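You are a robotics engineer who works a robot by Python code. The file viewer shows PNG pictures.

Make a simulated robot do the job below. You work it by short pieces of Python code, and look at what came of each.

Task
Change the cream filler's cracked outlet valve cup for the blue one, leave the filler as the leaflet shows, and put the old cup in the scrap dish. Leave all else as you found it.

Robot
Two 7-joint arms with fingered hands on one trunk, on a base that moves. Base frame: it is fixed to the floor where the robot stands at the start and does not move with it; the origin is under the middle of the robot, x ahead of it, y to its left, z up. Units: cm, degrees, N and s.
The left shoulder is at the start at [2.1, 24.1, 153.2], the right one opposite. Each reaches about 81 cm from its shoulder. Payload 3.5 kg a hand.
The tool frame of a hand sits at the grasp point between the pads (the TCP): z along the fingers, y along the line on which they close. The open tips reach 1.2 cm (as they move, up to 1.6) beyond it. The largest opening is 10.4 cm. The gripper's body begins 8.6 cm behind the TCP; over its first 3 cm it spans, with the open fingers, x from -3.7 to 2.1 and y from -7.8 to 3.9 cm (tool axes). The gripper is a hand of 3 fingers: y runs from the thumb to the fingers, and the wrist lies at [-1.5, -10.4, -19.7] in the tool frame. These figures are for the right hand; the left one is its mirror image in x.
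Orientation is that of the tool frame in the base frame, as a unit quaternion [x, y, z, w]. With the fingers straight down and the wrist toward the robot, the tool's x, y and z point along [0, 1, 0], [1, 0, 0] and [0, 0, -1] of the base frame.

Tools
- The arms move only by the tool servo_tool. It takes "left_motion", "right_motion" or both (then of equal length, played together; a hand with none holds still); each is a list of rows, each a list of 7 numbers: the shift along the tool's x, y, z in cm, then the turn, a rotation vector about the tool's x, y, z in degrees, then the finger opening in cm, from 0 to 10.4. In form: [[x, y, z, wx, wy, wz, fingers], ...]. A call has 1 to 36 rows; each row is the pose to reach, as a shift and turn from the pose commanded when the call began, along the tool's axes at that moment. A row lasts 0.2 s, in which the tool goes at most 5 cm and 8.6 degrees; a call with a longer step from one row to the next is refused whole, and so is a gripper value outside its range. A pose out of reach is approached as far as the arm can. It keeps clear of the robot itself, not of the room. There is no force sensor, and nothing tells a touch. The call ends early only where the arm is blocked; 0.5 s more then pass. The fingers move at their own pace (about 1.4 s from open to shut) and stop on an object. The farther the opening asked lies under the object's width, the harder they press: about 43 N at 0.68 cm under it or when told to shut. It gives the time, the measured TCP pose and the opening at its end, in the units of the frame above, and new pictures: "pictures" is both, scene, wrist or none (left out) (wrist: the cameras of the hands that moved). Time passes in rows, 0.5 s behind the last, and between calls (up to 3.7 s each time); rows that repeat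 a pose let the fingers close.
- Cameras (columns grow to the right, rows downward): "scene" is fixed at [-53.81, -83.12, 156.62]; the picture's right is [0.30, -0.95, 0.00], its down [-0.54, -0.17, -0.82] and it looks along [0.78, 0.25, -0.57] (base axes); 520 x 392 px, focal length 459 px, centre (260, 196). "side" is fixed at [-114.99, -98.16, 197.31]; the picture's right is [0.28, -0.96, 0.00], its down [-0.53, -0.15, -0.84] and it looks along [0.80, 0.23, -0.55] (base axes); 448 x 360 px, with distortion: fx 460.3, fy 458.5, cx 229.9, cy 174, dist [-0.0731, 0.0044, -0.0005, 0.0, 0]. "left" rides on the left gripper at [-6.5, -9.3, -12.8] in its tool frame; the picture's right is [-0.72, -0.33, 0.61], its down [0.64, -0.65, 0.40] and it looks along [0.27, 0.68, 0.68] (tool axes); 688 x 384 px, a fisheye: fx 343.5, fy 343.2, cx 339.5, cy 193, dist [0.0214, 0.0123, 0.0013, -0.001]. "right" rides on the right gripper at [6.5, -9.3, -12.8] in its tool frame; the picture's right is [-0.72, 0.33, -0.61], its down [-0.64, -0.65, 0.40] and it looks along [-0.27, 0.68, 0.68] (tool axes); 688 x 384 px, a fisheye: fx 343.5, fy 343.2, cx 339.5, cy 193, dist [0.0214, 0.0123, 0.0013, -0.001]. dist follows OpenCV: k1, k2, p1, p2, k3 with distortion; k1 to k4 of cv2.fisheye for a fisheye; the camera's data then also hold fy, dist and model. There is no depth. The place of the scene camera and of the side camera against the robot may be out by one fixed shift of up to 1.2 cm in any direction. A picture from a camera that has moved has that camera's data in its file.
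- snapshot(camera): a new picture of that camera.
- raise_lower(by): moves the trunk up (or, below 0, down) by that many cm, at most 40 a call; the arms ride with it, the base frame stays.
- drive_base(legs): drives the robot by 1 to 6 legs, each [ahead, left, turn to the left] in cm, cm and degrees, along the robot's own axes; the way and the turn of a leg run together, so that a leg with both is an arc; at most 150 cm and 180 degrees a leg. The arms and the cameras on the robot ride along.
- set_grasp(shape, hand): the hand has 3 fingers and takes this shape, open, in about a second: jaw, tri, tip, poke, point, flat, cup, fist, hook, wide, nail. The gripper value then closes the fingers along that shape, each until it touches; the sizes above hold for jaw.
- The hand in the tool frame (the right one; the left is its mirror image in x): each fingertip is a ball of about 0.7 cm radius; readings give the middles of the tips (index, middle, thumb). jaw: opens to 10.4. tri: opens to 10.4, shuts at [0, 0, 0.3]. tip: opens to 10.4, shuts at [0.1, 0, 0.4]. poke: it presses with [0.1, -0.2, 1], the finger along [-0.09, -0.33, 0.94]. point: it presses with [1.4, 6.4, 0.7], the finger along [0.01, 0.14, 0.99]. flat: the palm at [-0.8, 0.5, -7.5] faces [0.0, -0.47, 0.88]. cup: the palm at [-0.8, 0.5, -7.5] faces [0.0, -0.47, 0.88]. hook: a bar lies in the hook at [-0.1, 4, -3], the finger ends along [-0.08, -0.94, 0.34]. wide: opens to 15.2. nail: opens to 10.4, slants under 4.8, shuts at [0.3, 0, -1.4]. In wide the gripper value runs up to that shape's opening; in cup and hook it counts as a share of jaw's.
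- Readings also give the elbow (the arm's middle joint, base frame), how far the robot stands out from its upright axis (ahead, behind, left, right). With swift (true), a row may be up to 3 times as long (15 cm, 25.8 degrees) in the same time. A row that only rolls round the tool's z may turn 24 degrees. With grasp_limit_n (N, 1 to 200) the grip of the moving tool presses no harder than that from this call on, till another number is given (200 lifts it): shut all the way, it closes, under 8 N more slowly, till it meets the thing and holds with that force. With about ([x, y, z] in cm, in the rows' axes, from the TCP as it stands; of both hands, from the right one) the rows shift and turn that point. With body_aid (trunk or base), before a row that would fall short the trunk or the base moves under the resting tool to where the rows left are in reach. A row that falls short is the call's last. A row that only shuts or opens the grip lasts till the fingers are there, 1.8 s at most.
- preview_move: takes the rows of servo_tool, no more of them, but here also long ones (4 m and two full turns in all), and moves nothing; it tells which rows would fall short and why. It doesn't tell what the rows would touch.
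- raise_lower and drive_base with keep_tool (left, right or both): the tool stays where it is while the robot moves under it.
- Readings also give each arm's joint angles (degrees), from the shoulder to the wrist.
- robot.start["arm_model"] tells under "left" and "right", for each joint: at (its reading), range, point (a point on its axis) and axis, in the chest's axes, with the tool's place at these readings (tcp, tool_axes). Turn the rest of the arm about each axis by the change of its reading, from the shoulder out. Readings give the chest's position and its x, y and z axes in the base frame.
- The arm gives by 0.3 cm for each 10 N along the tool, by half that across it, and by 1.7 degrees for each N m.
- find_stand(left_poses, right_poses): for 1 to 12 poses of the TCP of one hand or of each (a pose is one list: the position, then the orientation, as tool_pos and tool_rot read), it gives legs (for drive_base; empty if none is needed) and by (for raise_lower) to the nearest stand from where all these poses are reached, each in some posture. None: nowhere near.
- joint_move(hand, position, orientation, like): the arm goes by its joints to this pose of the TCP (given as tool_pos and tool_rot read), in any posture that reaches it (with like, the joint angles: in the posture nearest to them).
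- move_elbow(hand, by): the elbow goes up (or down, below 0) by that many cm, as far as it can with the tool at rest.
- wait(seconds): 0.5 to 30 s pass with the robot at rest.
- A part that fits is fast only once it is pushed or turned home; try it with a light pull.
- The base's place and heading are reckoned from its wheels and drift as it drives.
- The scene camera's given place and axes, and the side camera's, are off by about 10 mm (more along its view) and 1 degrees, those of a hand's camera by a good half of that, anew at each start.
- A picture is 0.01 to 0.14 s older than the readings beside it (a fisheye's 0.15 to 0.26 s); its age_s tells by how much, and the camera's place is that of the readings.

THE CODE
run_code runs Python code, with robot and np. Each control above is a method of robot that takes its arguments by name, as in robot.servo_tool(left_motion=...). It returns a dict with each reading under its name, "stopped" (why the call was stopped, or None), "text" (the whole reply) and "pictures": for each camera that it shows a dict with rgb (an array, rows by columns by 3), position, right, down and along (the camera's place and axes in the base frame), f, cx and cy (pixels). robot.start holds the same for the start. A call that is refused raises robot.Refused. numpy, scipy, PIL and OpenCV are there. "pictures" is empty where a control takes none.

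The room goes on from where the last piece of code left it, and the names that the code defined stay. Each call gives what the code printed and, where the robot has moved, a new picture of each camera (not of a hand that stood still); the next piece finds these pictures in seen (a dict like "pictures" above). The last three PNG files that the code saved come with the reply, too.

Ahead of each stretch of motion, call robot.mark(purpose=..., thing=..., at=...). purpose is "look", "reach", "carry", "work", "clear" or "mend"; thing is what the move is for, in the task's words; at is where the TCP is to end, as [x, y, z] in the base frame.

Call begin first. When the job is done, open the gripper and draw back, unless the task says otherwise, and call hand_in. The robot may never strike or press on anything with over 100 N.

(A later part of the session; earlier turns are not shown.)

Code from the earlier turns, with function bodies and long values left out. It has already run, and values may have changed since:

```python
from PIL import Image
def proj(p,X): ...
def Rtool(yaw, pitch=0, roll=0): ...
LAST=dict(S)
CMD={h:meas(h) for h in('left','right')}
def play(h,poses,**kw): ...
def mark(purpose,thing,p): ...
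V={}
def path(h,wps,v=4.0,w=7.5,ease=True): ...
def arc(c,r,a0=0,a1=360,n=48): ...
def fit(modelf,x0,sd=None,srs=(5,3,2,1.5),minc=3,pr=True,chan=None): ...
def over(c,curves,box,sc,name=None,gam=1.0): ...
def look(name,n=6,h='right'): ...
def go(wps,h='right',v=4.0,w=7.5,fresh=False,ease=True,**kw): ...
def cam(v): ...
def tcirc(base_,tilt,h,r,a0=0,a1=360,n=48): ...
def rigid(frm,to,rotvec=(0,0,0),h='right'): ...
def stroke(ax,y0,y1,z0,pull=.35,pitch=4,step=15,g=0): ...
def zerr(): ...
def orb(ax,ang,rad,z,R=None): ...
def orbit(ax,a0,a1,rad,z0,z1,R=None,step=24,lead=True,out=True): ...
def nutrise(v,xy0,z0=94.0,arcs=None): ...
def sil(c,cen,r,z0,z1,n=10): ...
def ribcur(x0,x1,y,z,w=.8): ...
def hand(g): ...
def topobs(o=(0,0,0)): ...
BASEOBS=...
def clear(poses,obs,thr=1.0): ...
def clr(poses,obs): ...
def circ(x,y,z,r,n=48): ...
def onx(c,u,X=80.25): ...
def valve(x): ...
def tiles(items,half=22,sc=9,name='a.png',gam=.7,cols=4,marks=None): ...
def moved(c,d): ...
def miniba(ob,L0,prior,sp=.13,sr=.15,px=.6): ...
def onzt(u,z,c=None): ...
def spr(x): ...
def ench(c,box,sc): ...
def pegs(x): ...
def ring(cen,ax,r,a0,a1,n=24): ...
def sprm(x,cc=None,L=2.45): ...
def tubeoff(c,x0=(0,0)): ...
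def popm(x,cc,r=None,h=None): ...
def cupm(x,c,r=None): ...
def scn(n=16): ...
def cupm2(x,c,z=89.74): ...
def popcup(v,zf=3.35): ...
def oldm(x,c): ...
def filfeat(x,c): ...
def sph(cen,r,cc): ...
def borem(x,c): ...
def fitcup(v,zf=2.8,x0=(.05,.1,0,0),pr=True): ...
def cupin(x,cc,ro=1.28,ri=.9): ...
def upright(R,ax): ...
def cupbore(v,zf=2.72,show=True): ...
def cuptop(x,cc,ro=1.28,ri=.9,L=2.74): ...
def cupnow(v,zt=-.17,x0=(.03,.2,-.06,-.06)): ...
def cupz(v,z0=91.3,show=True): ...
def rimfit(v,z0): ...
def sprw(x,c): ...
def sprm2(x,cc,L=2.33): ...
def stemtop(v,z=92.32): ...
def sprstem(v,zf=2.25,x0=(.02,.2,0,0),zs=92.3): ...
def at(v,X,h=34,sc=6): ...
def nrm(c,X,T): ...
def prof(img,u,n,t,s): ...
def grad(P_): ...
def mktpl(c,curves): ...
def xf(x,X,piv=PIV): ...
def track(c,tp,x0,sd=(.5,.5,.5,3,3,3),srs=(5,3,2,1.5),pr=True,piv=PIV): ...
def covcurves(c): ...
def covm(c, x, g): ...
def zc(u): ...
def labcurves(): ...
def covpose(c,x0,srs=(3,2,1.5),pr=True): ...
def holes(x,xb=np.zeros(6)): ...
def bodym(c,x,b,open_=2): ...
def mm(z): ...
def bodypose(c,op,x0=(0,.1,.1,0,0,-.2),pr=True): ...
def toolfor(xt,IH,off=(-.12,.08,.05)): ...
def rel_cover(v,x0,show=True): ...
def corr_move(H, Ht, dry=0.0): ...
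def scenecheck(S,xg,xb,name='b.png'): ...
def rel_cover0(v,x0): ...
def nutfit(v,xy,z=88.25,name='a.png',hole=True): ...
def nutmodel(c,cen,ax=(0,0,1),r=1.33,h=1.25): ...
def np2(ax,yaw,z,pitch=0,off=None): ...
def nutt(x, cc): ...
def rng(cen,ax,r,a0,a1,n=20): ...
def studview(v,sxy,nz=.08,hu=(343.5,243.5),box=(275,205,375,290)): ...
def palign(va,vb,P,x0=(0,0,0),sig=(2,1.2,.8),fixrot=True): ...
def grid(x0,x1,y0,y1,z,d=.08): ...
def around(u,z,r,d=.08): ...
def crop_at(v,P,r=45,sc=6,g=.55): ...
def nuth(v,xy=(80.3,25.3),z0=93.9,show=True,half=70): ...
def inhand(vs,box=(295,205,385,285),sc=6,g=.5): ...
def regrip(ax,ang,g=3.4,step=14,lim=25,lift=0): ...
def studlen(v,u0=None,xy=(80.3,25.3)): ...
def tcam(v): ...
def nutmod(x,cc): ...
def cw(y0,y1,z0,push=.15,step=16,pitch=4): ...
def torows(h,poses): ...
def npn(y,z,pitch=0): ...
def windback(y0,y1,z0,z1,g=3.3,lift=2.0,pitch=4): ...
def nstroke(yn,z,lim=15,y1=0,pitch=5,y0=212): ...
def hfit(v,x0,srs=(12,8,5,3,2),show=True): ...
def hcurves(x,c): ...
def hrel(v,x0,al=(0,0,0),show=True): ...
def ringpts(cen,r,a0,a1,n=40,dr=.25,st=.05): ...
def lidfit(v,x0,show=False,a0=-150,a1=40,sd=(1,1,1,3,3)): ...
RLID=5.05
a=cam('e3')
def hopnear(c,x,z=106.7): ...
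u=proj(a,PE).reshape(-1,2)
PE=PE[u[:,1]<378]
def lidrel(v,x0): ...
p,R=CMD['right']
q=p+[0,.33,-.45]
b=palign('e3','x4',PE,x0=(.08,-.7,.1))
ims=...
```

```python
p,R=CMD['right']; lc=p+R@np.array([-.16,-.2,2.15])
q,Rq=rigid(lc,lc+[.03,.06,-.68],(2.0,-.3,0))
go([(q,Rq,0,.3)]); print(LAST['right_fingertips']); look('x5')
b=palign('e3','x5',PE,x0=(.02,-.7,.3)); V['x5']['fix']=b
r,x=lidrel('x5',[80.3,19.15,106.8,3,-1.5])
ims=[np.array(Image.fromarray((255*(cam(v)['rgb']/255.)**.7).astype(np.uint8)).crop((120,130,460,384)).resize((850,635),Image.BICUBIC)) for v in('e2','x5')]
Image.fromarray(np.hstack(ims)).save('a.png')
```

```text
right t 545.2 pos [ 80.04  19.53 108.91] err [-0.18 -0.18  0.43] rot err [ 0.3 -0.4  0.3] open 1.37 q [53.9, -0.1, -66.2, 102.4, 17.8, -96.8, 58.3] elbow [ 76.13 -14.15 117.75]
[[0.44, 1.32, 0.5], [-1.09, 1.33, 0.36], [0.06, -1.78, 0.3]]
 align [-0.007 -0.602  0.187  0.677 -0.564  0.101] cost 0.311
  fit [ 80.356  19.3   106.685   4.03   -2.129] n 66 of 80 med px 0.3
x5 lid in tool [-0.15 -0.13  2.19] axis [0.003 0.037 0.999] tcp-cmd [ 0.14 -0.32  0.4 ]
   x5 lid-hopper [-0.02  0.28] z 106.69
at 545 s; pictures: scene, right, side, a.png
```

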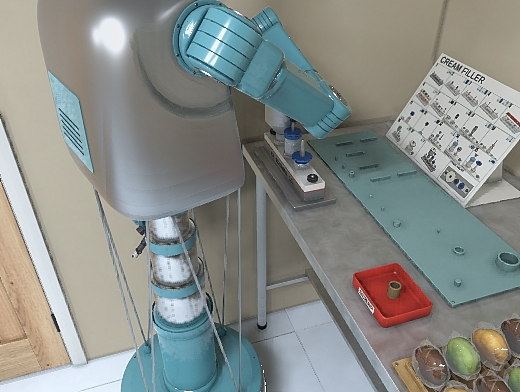

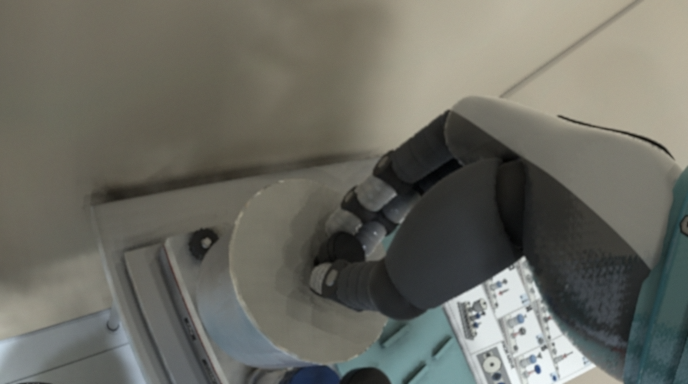

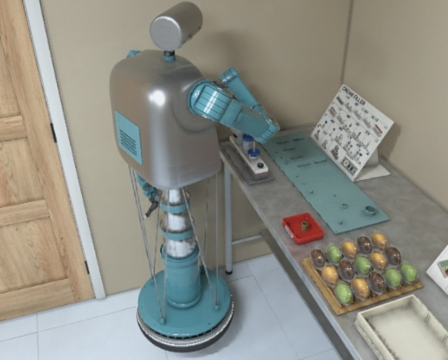

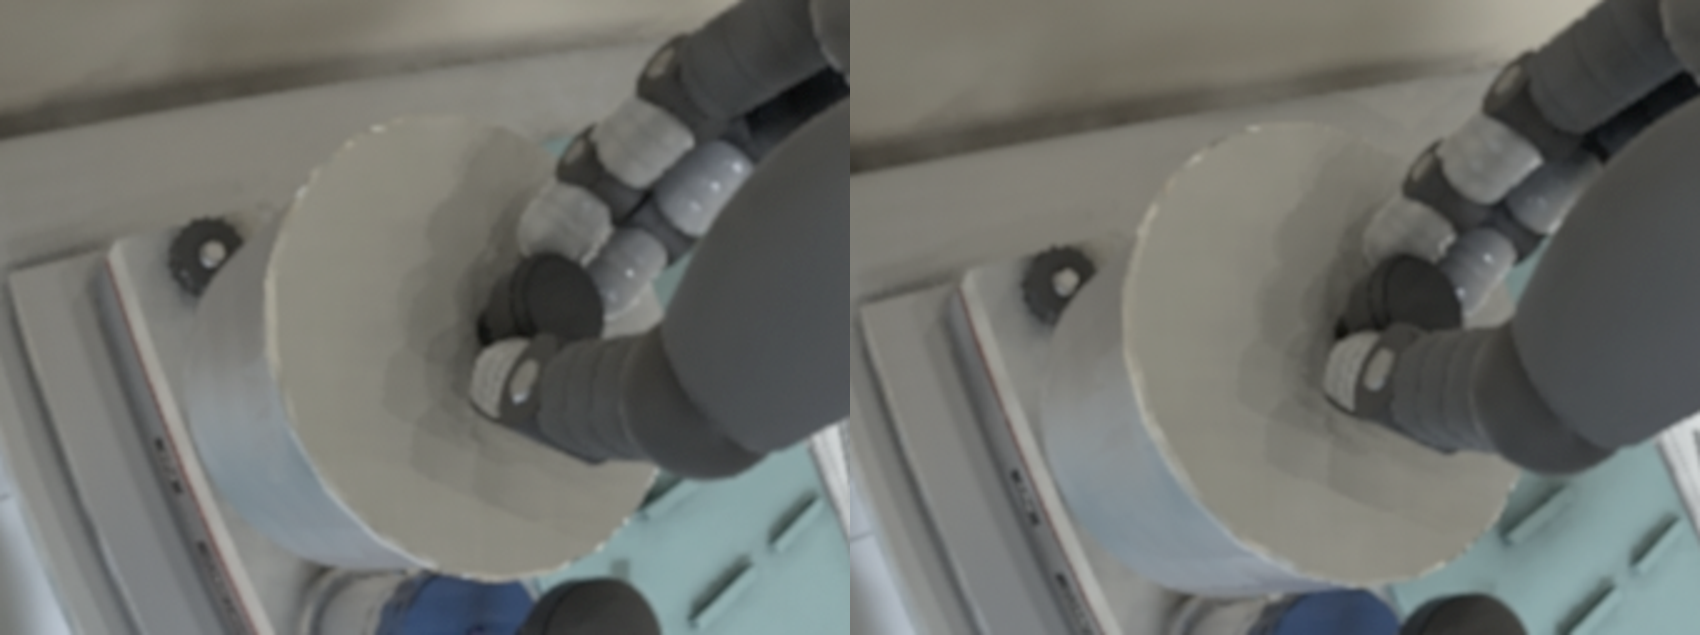

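```python
p,R=CMD['right']
mark('work','hopper lid',p+[0,0,-.4])
play('right',[(p+[0,0,-.25],R,0),(p+[0,0,-.4],R,0)],grasp_limit_n=20); 
mark('clear','hopper lid',p+[0,0,4])
play('right',[(p+[0,0,.1],R,0),(p+[0,0,.1],R,4.6)])
go([(p+[0,0,3.9],R,5.5,1.6)]); look('x6')
b=palign('e3','x6',PE,x0=(.02,-.7,.1)); V['x6']['fix']=b
r,x=lidrel('x6',[80.3,19.15,106.8,3,-1.5]); r,x=lidrel('d1',[80.3,19.15,106.8,3,-1.5])
ims=[np.array(Image.fromarray((255*(cam(v)['rgb']/255.)**.7).astype(np.uint8)).crop((100,130,440,384)).resize((850,635),Image.BICUBIC)) for v in('d1','x6')]
Image.fromarray(np.hstack(ims)).save('a.png')
```

```text
right t 545.8 pos [ 79.93  19.59 108.71] err [-0.29 -0.13  0.63] rot err [ 0.5 -0.4  0.4] open 1.3 q [53.7, 0.1, -66.3, 102.5, 17.6, -96.6, 58.3] elbow [ 76.27 -14.08 117.39]
right t 547.4 pos [ 80.16  19.53 109.06] err [-0.06 -0.19  0.48] rot err [ 0.3 -0.2  0.2] open 4.53 q [53.9, 0.0, -66.1, 102.4, 17.8, -97.0, 58.2] elbow [ 75.71 -14.03 117.51]
right t 548.8 pos [ 80.04  19.53 112.59] err [-0.18 -0.19  0.21] rot err [ 0.3 -0.2  0.2] open 5.3 q [61.1, 0.1, -66.7, 104.0, 24.7, -100.2, 61.7] elbow [ 77.9  -13.43 120.54]
 align [ 0.101 -0.726 -0.033  0.59  -0.381 -0.001] cost 0.239
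  fit [ 80.45   19.234 106.708   3.941  -2.203] n 72 of 80 med px 0.25
x6 lid in tool [-0.21 -0.16  5.81] axis [0.001 0.041 0.999] tcp-cmd [ 0.21 -0.48  0.14]
   x6 lid-hopper [0.28 0.47] z 106.71
  fit [ 80.166  19.131 106.954   3.149  -2.603] n 76 of 80 med px 0.25
d1 lid in tool [0.31 0.03 5.65] axis [0.018 0.068 0.998] tcp-cmd [0.12 0.15 0.1 ]
   d1 lid-hopper [0.06 0.4 ] z 106.95
at 549 s; pictures: scene, right, side, a.png
```

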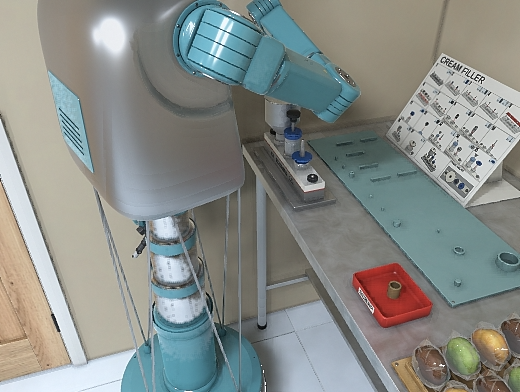

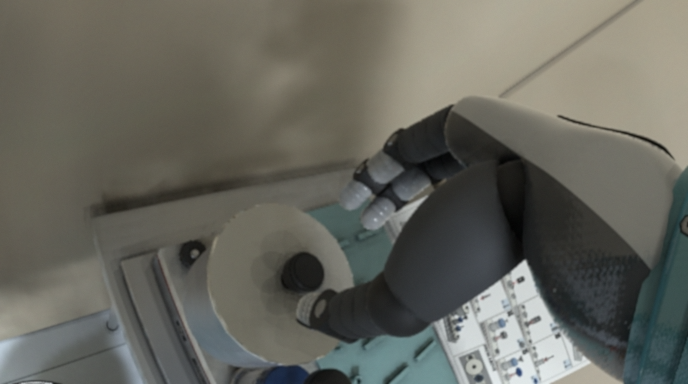

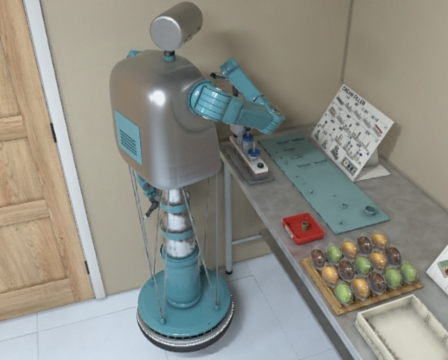

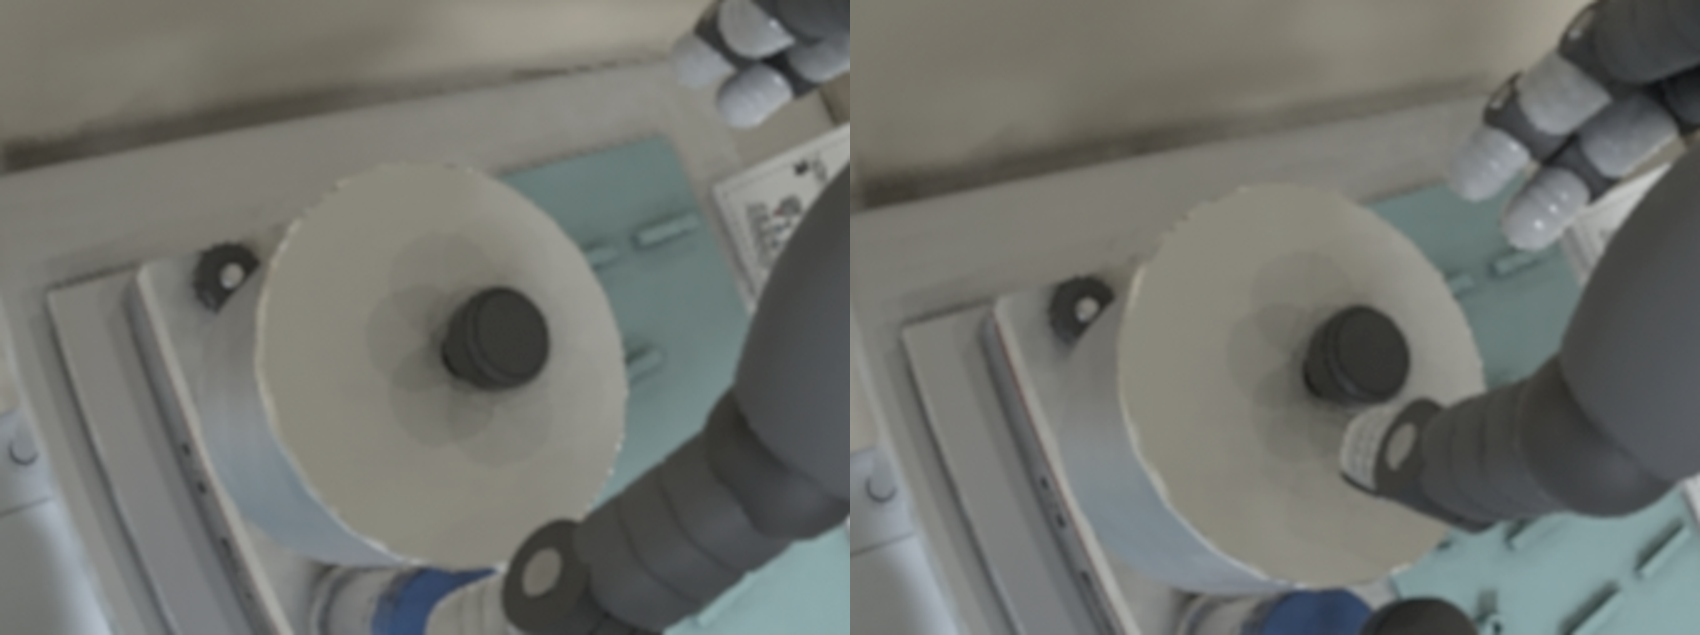

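```python
p,R=CMD['right']
pe=np.array([94,-14,110.])
w=[([86,15,114],Rtool(35),7),([93,-2,112],Rtool(40),9),(pe,Rtool(40),10.4)]
ps=path('right',w); clear(ps,topobs()+[('hop',80.2,19.05,100,107.2,5.3),('lk',80.2,19.05,100,109.6,1.3)]+BASEOBS[:2],3.0)
t=robot.preview_move(right_motion=torows('right',ps))['text']; print(t[:200])
if t.startswith('every row'):
    mark('clear','cream filler',pe)
    go(w); c=look('z1')
    Image.fromarray(c['rgb']).resize((1376,768),Image.BICUBIC).save('b.png')
    s_=np.asarray(scn(10)).astype(np.uint8); SZ=s_
    s0=robot.start['pictures']['scene']['rgb']
    Image.fromarray(np.vstack([np.hstack([np.array(Image.fromarray(np.asarray(k)).crop((235,60,365,220)).resize((650,800),Image.BICUBIC)) for k in(s0,s_)])])).save('a.png')
    Image.fromarray(np.hstack([np.array(Image.fromarray(np.asarray(k)).resize((780,588),Image.BICUBIC)) for k in(s0,s_)])).save('c.png')
```

```text
clearance {'lk': (2.68, 0, [0.0, -3.7, 0.3])} rows 13
every row is in reach
right fingertips at the last pose, as now bent (base frame): [[47.5, -84.3, 109.7], [47.1, -86.0, 109.7], [40.6, -83.3, 109.7]]
right t 551.8 pos [ 93.84 -14.08 110.16] err [-0.16 -0.08  0.16] rot err [ 0.4 -0.2 -0. ] open 10.34 q [44.0, 65.6, -44.3, 121.1, 58.3, -65.4, 27.2] elbow [ 72.32 -46.12 125.85]
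at 552 s; pictures: scene, right, side, b.png, a.png, c.png
```

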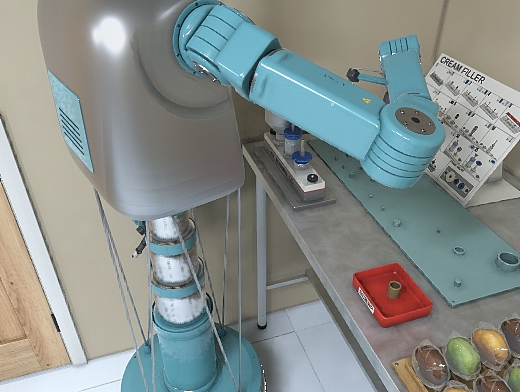

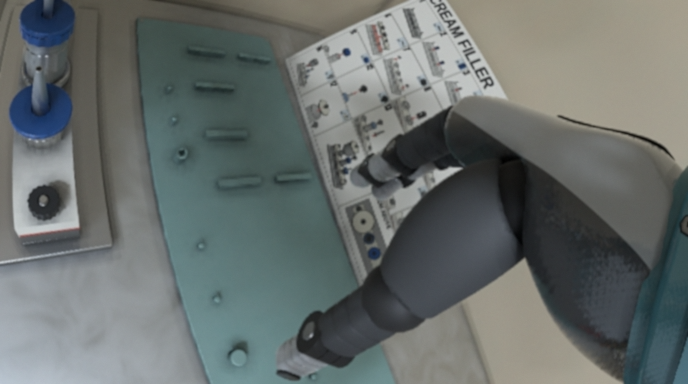

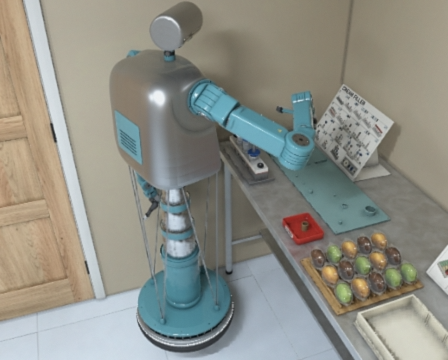

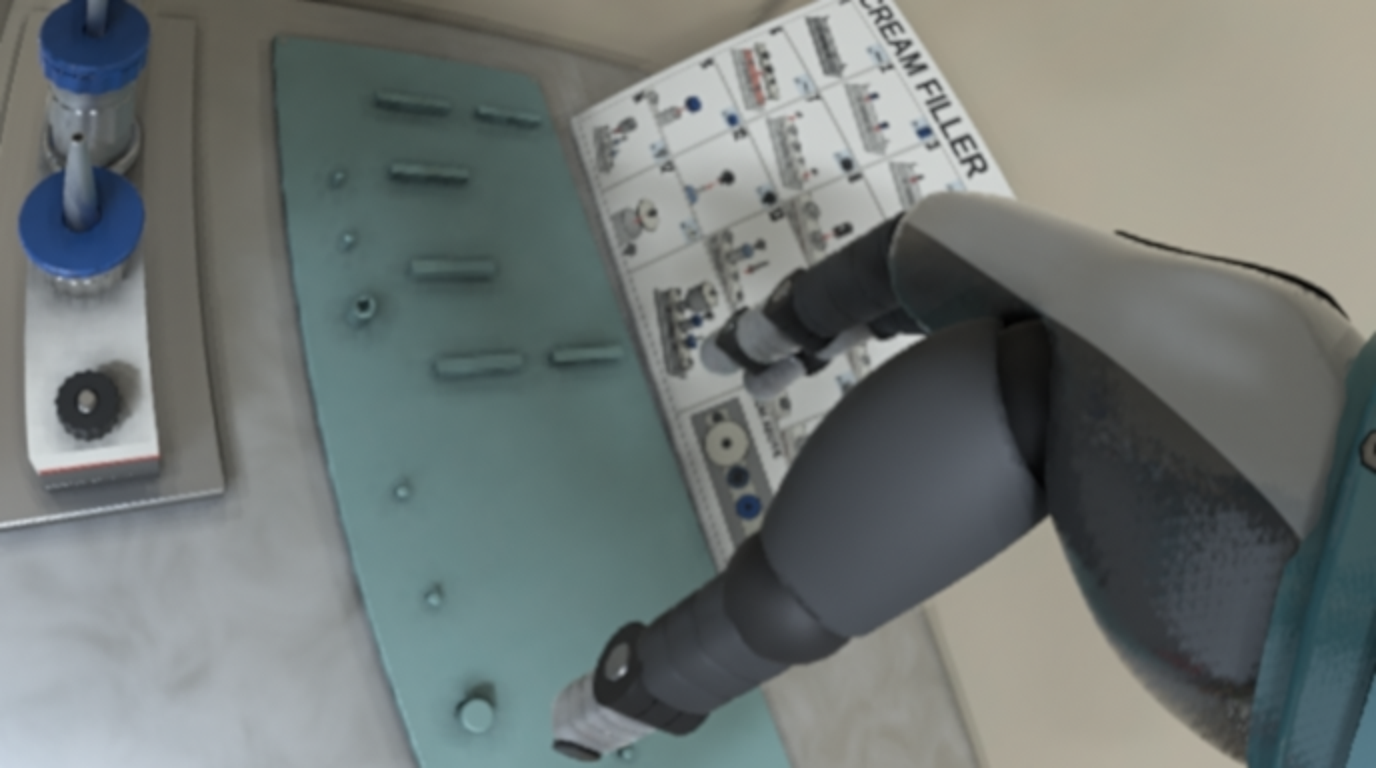

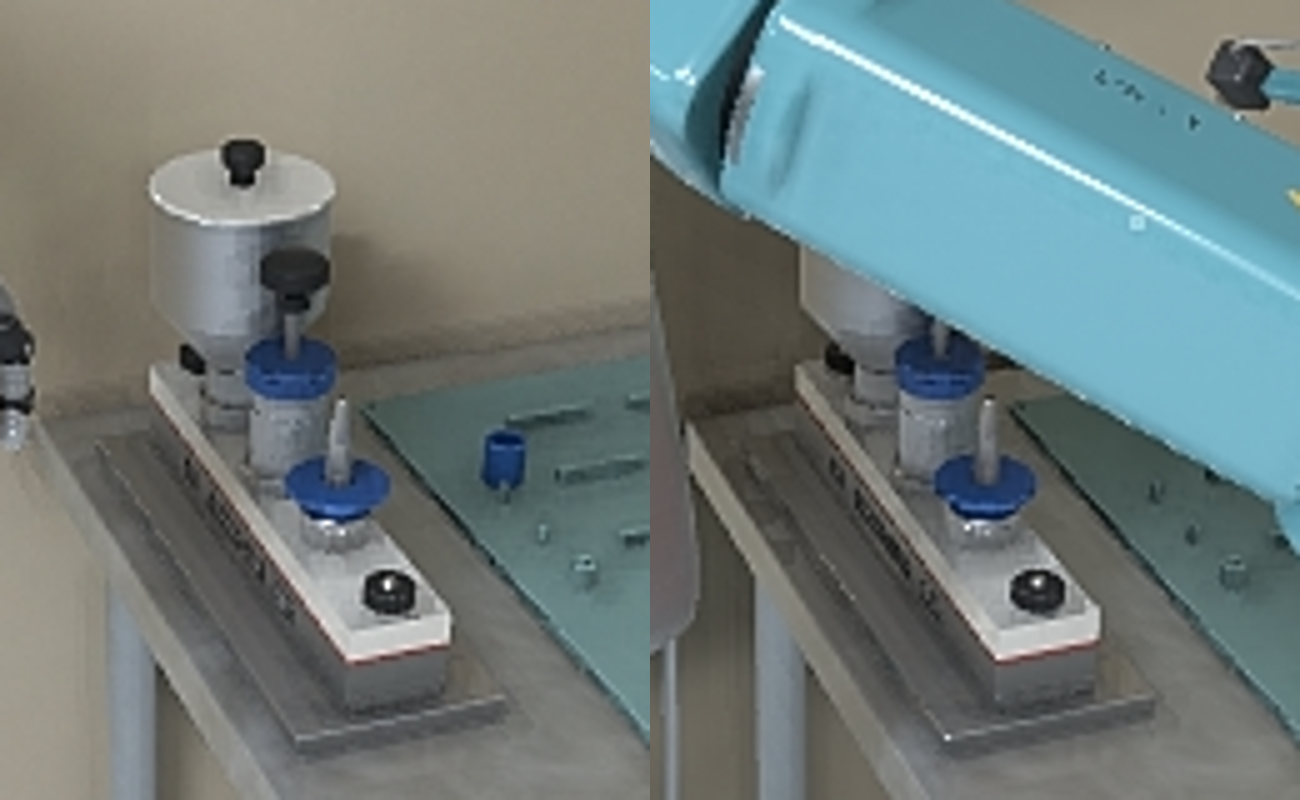

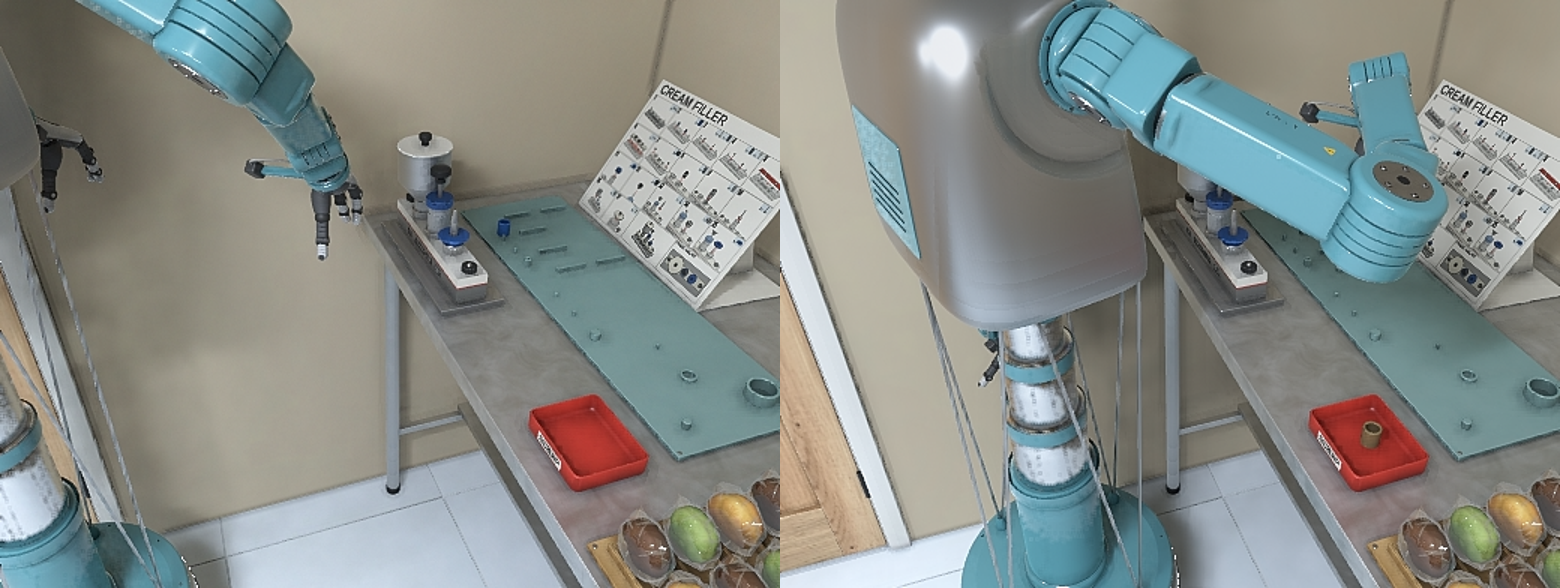

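```python
sd=np.mean([robot.snapshot(camera='side')['pictures']['side']['rgb'].astype(float) for i in range(8)],0).astype(np.uint8)
s0=robot.start['pictures']['side']['rgb']
Image.fromarray(np.hstack([np.array(Image.fromarray(np.asarray(k)).crop((200,70,448,360)).resize((868,1015),Image.BICUBIC)) for k in(s0,sd)])).save('a.png')
print(LAST['left_opening'],LAST['right_opening'])
```

```text
10.4 10.34
at 552 s; pictures: a.png
```

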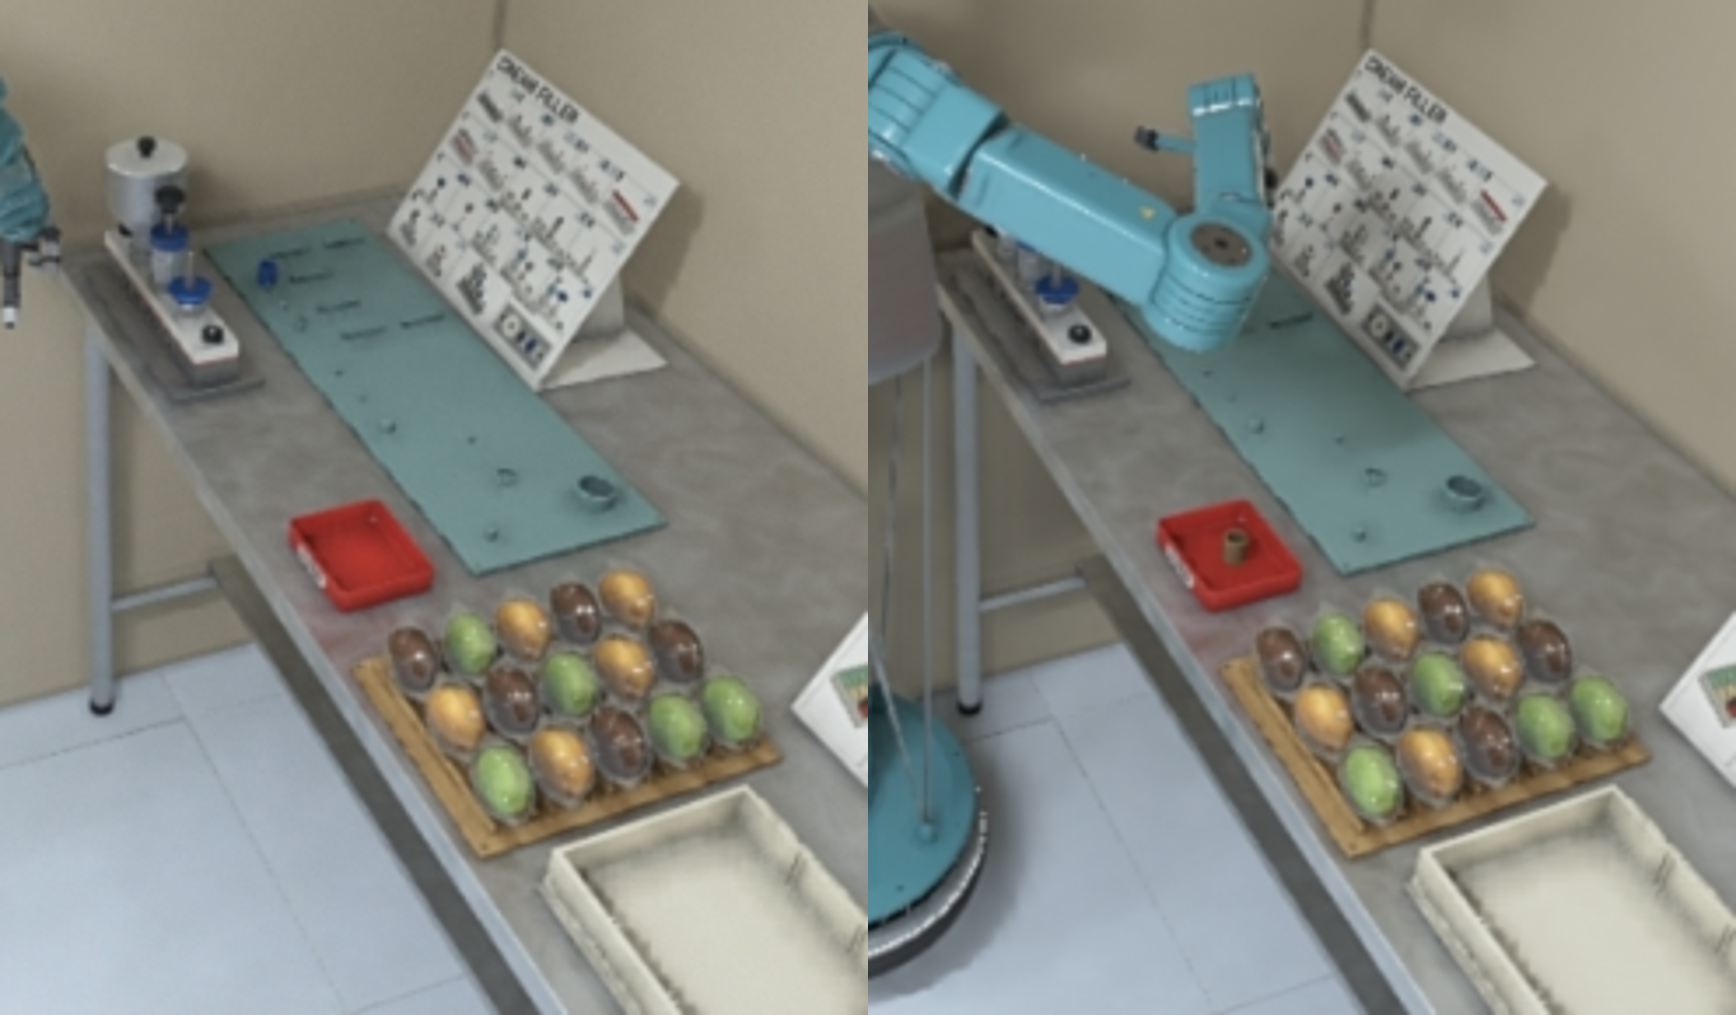

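Request:
hand_in()

```text
Handed in.
```

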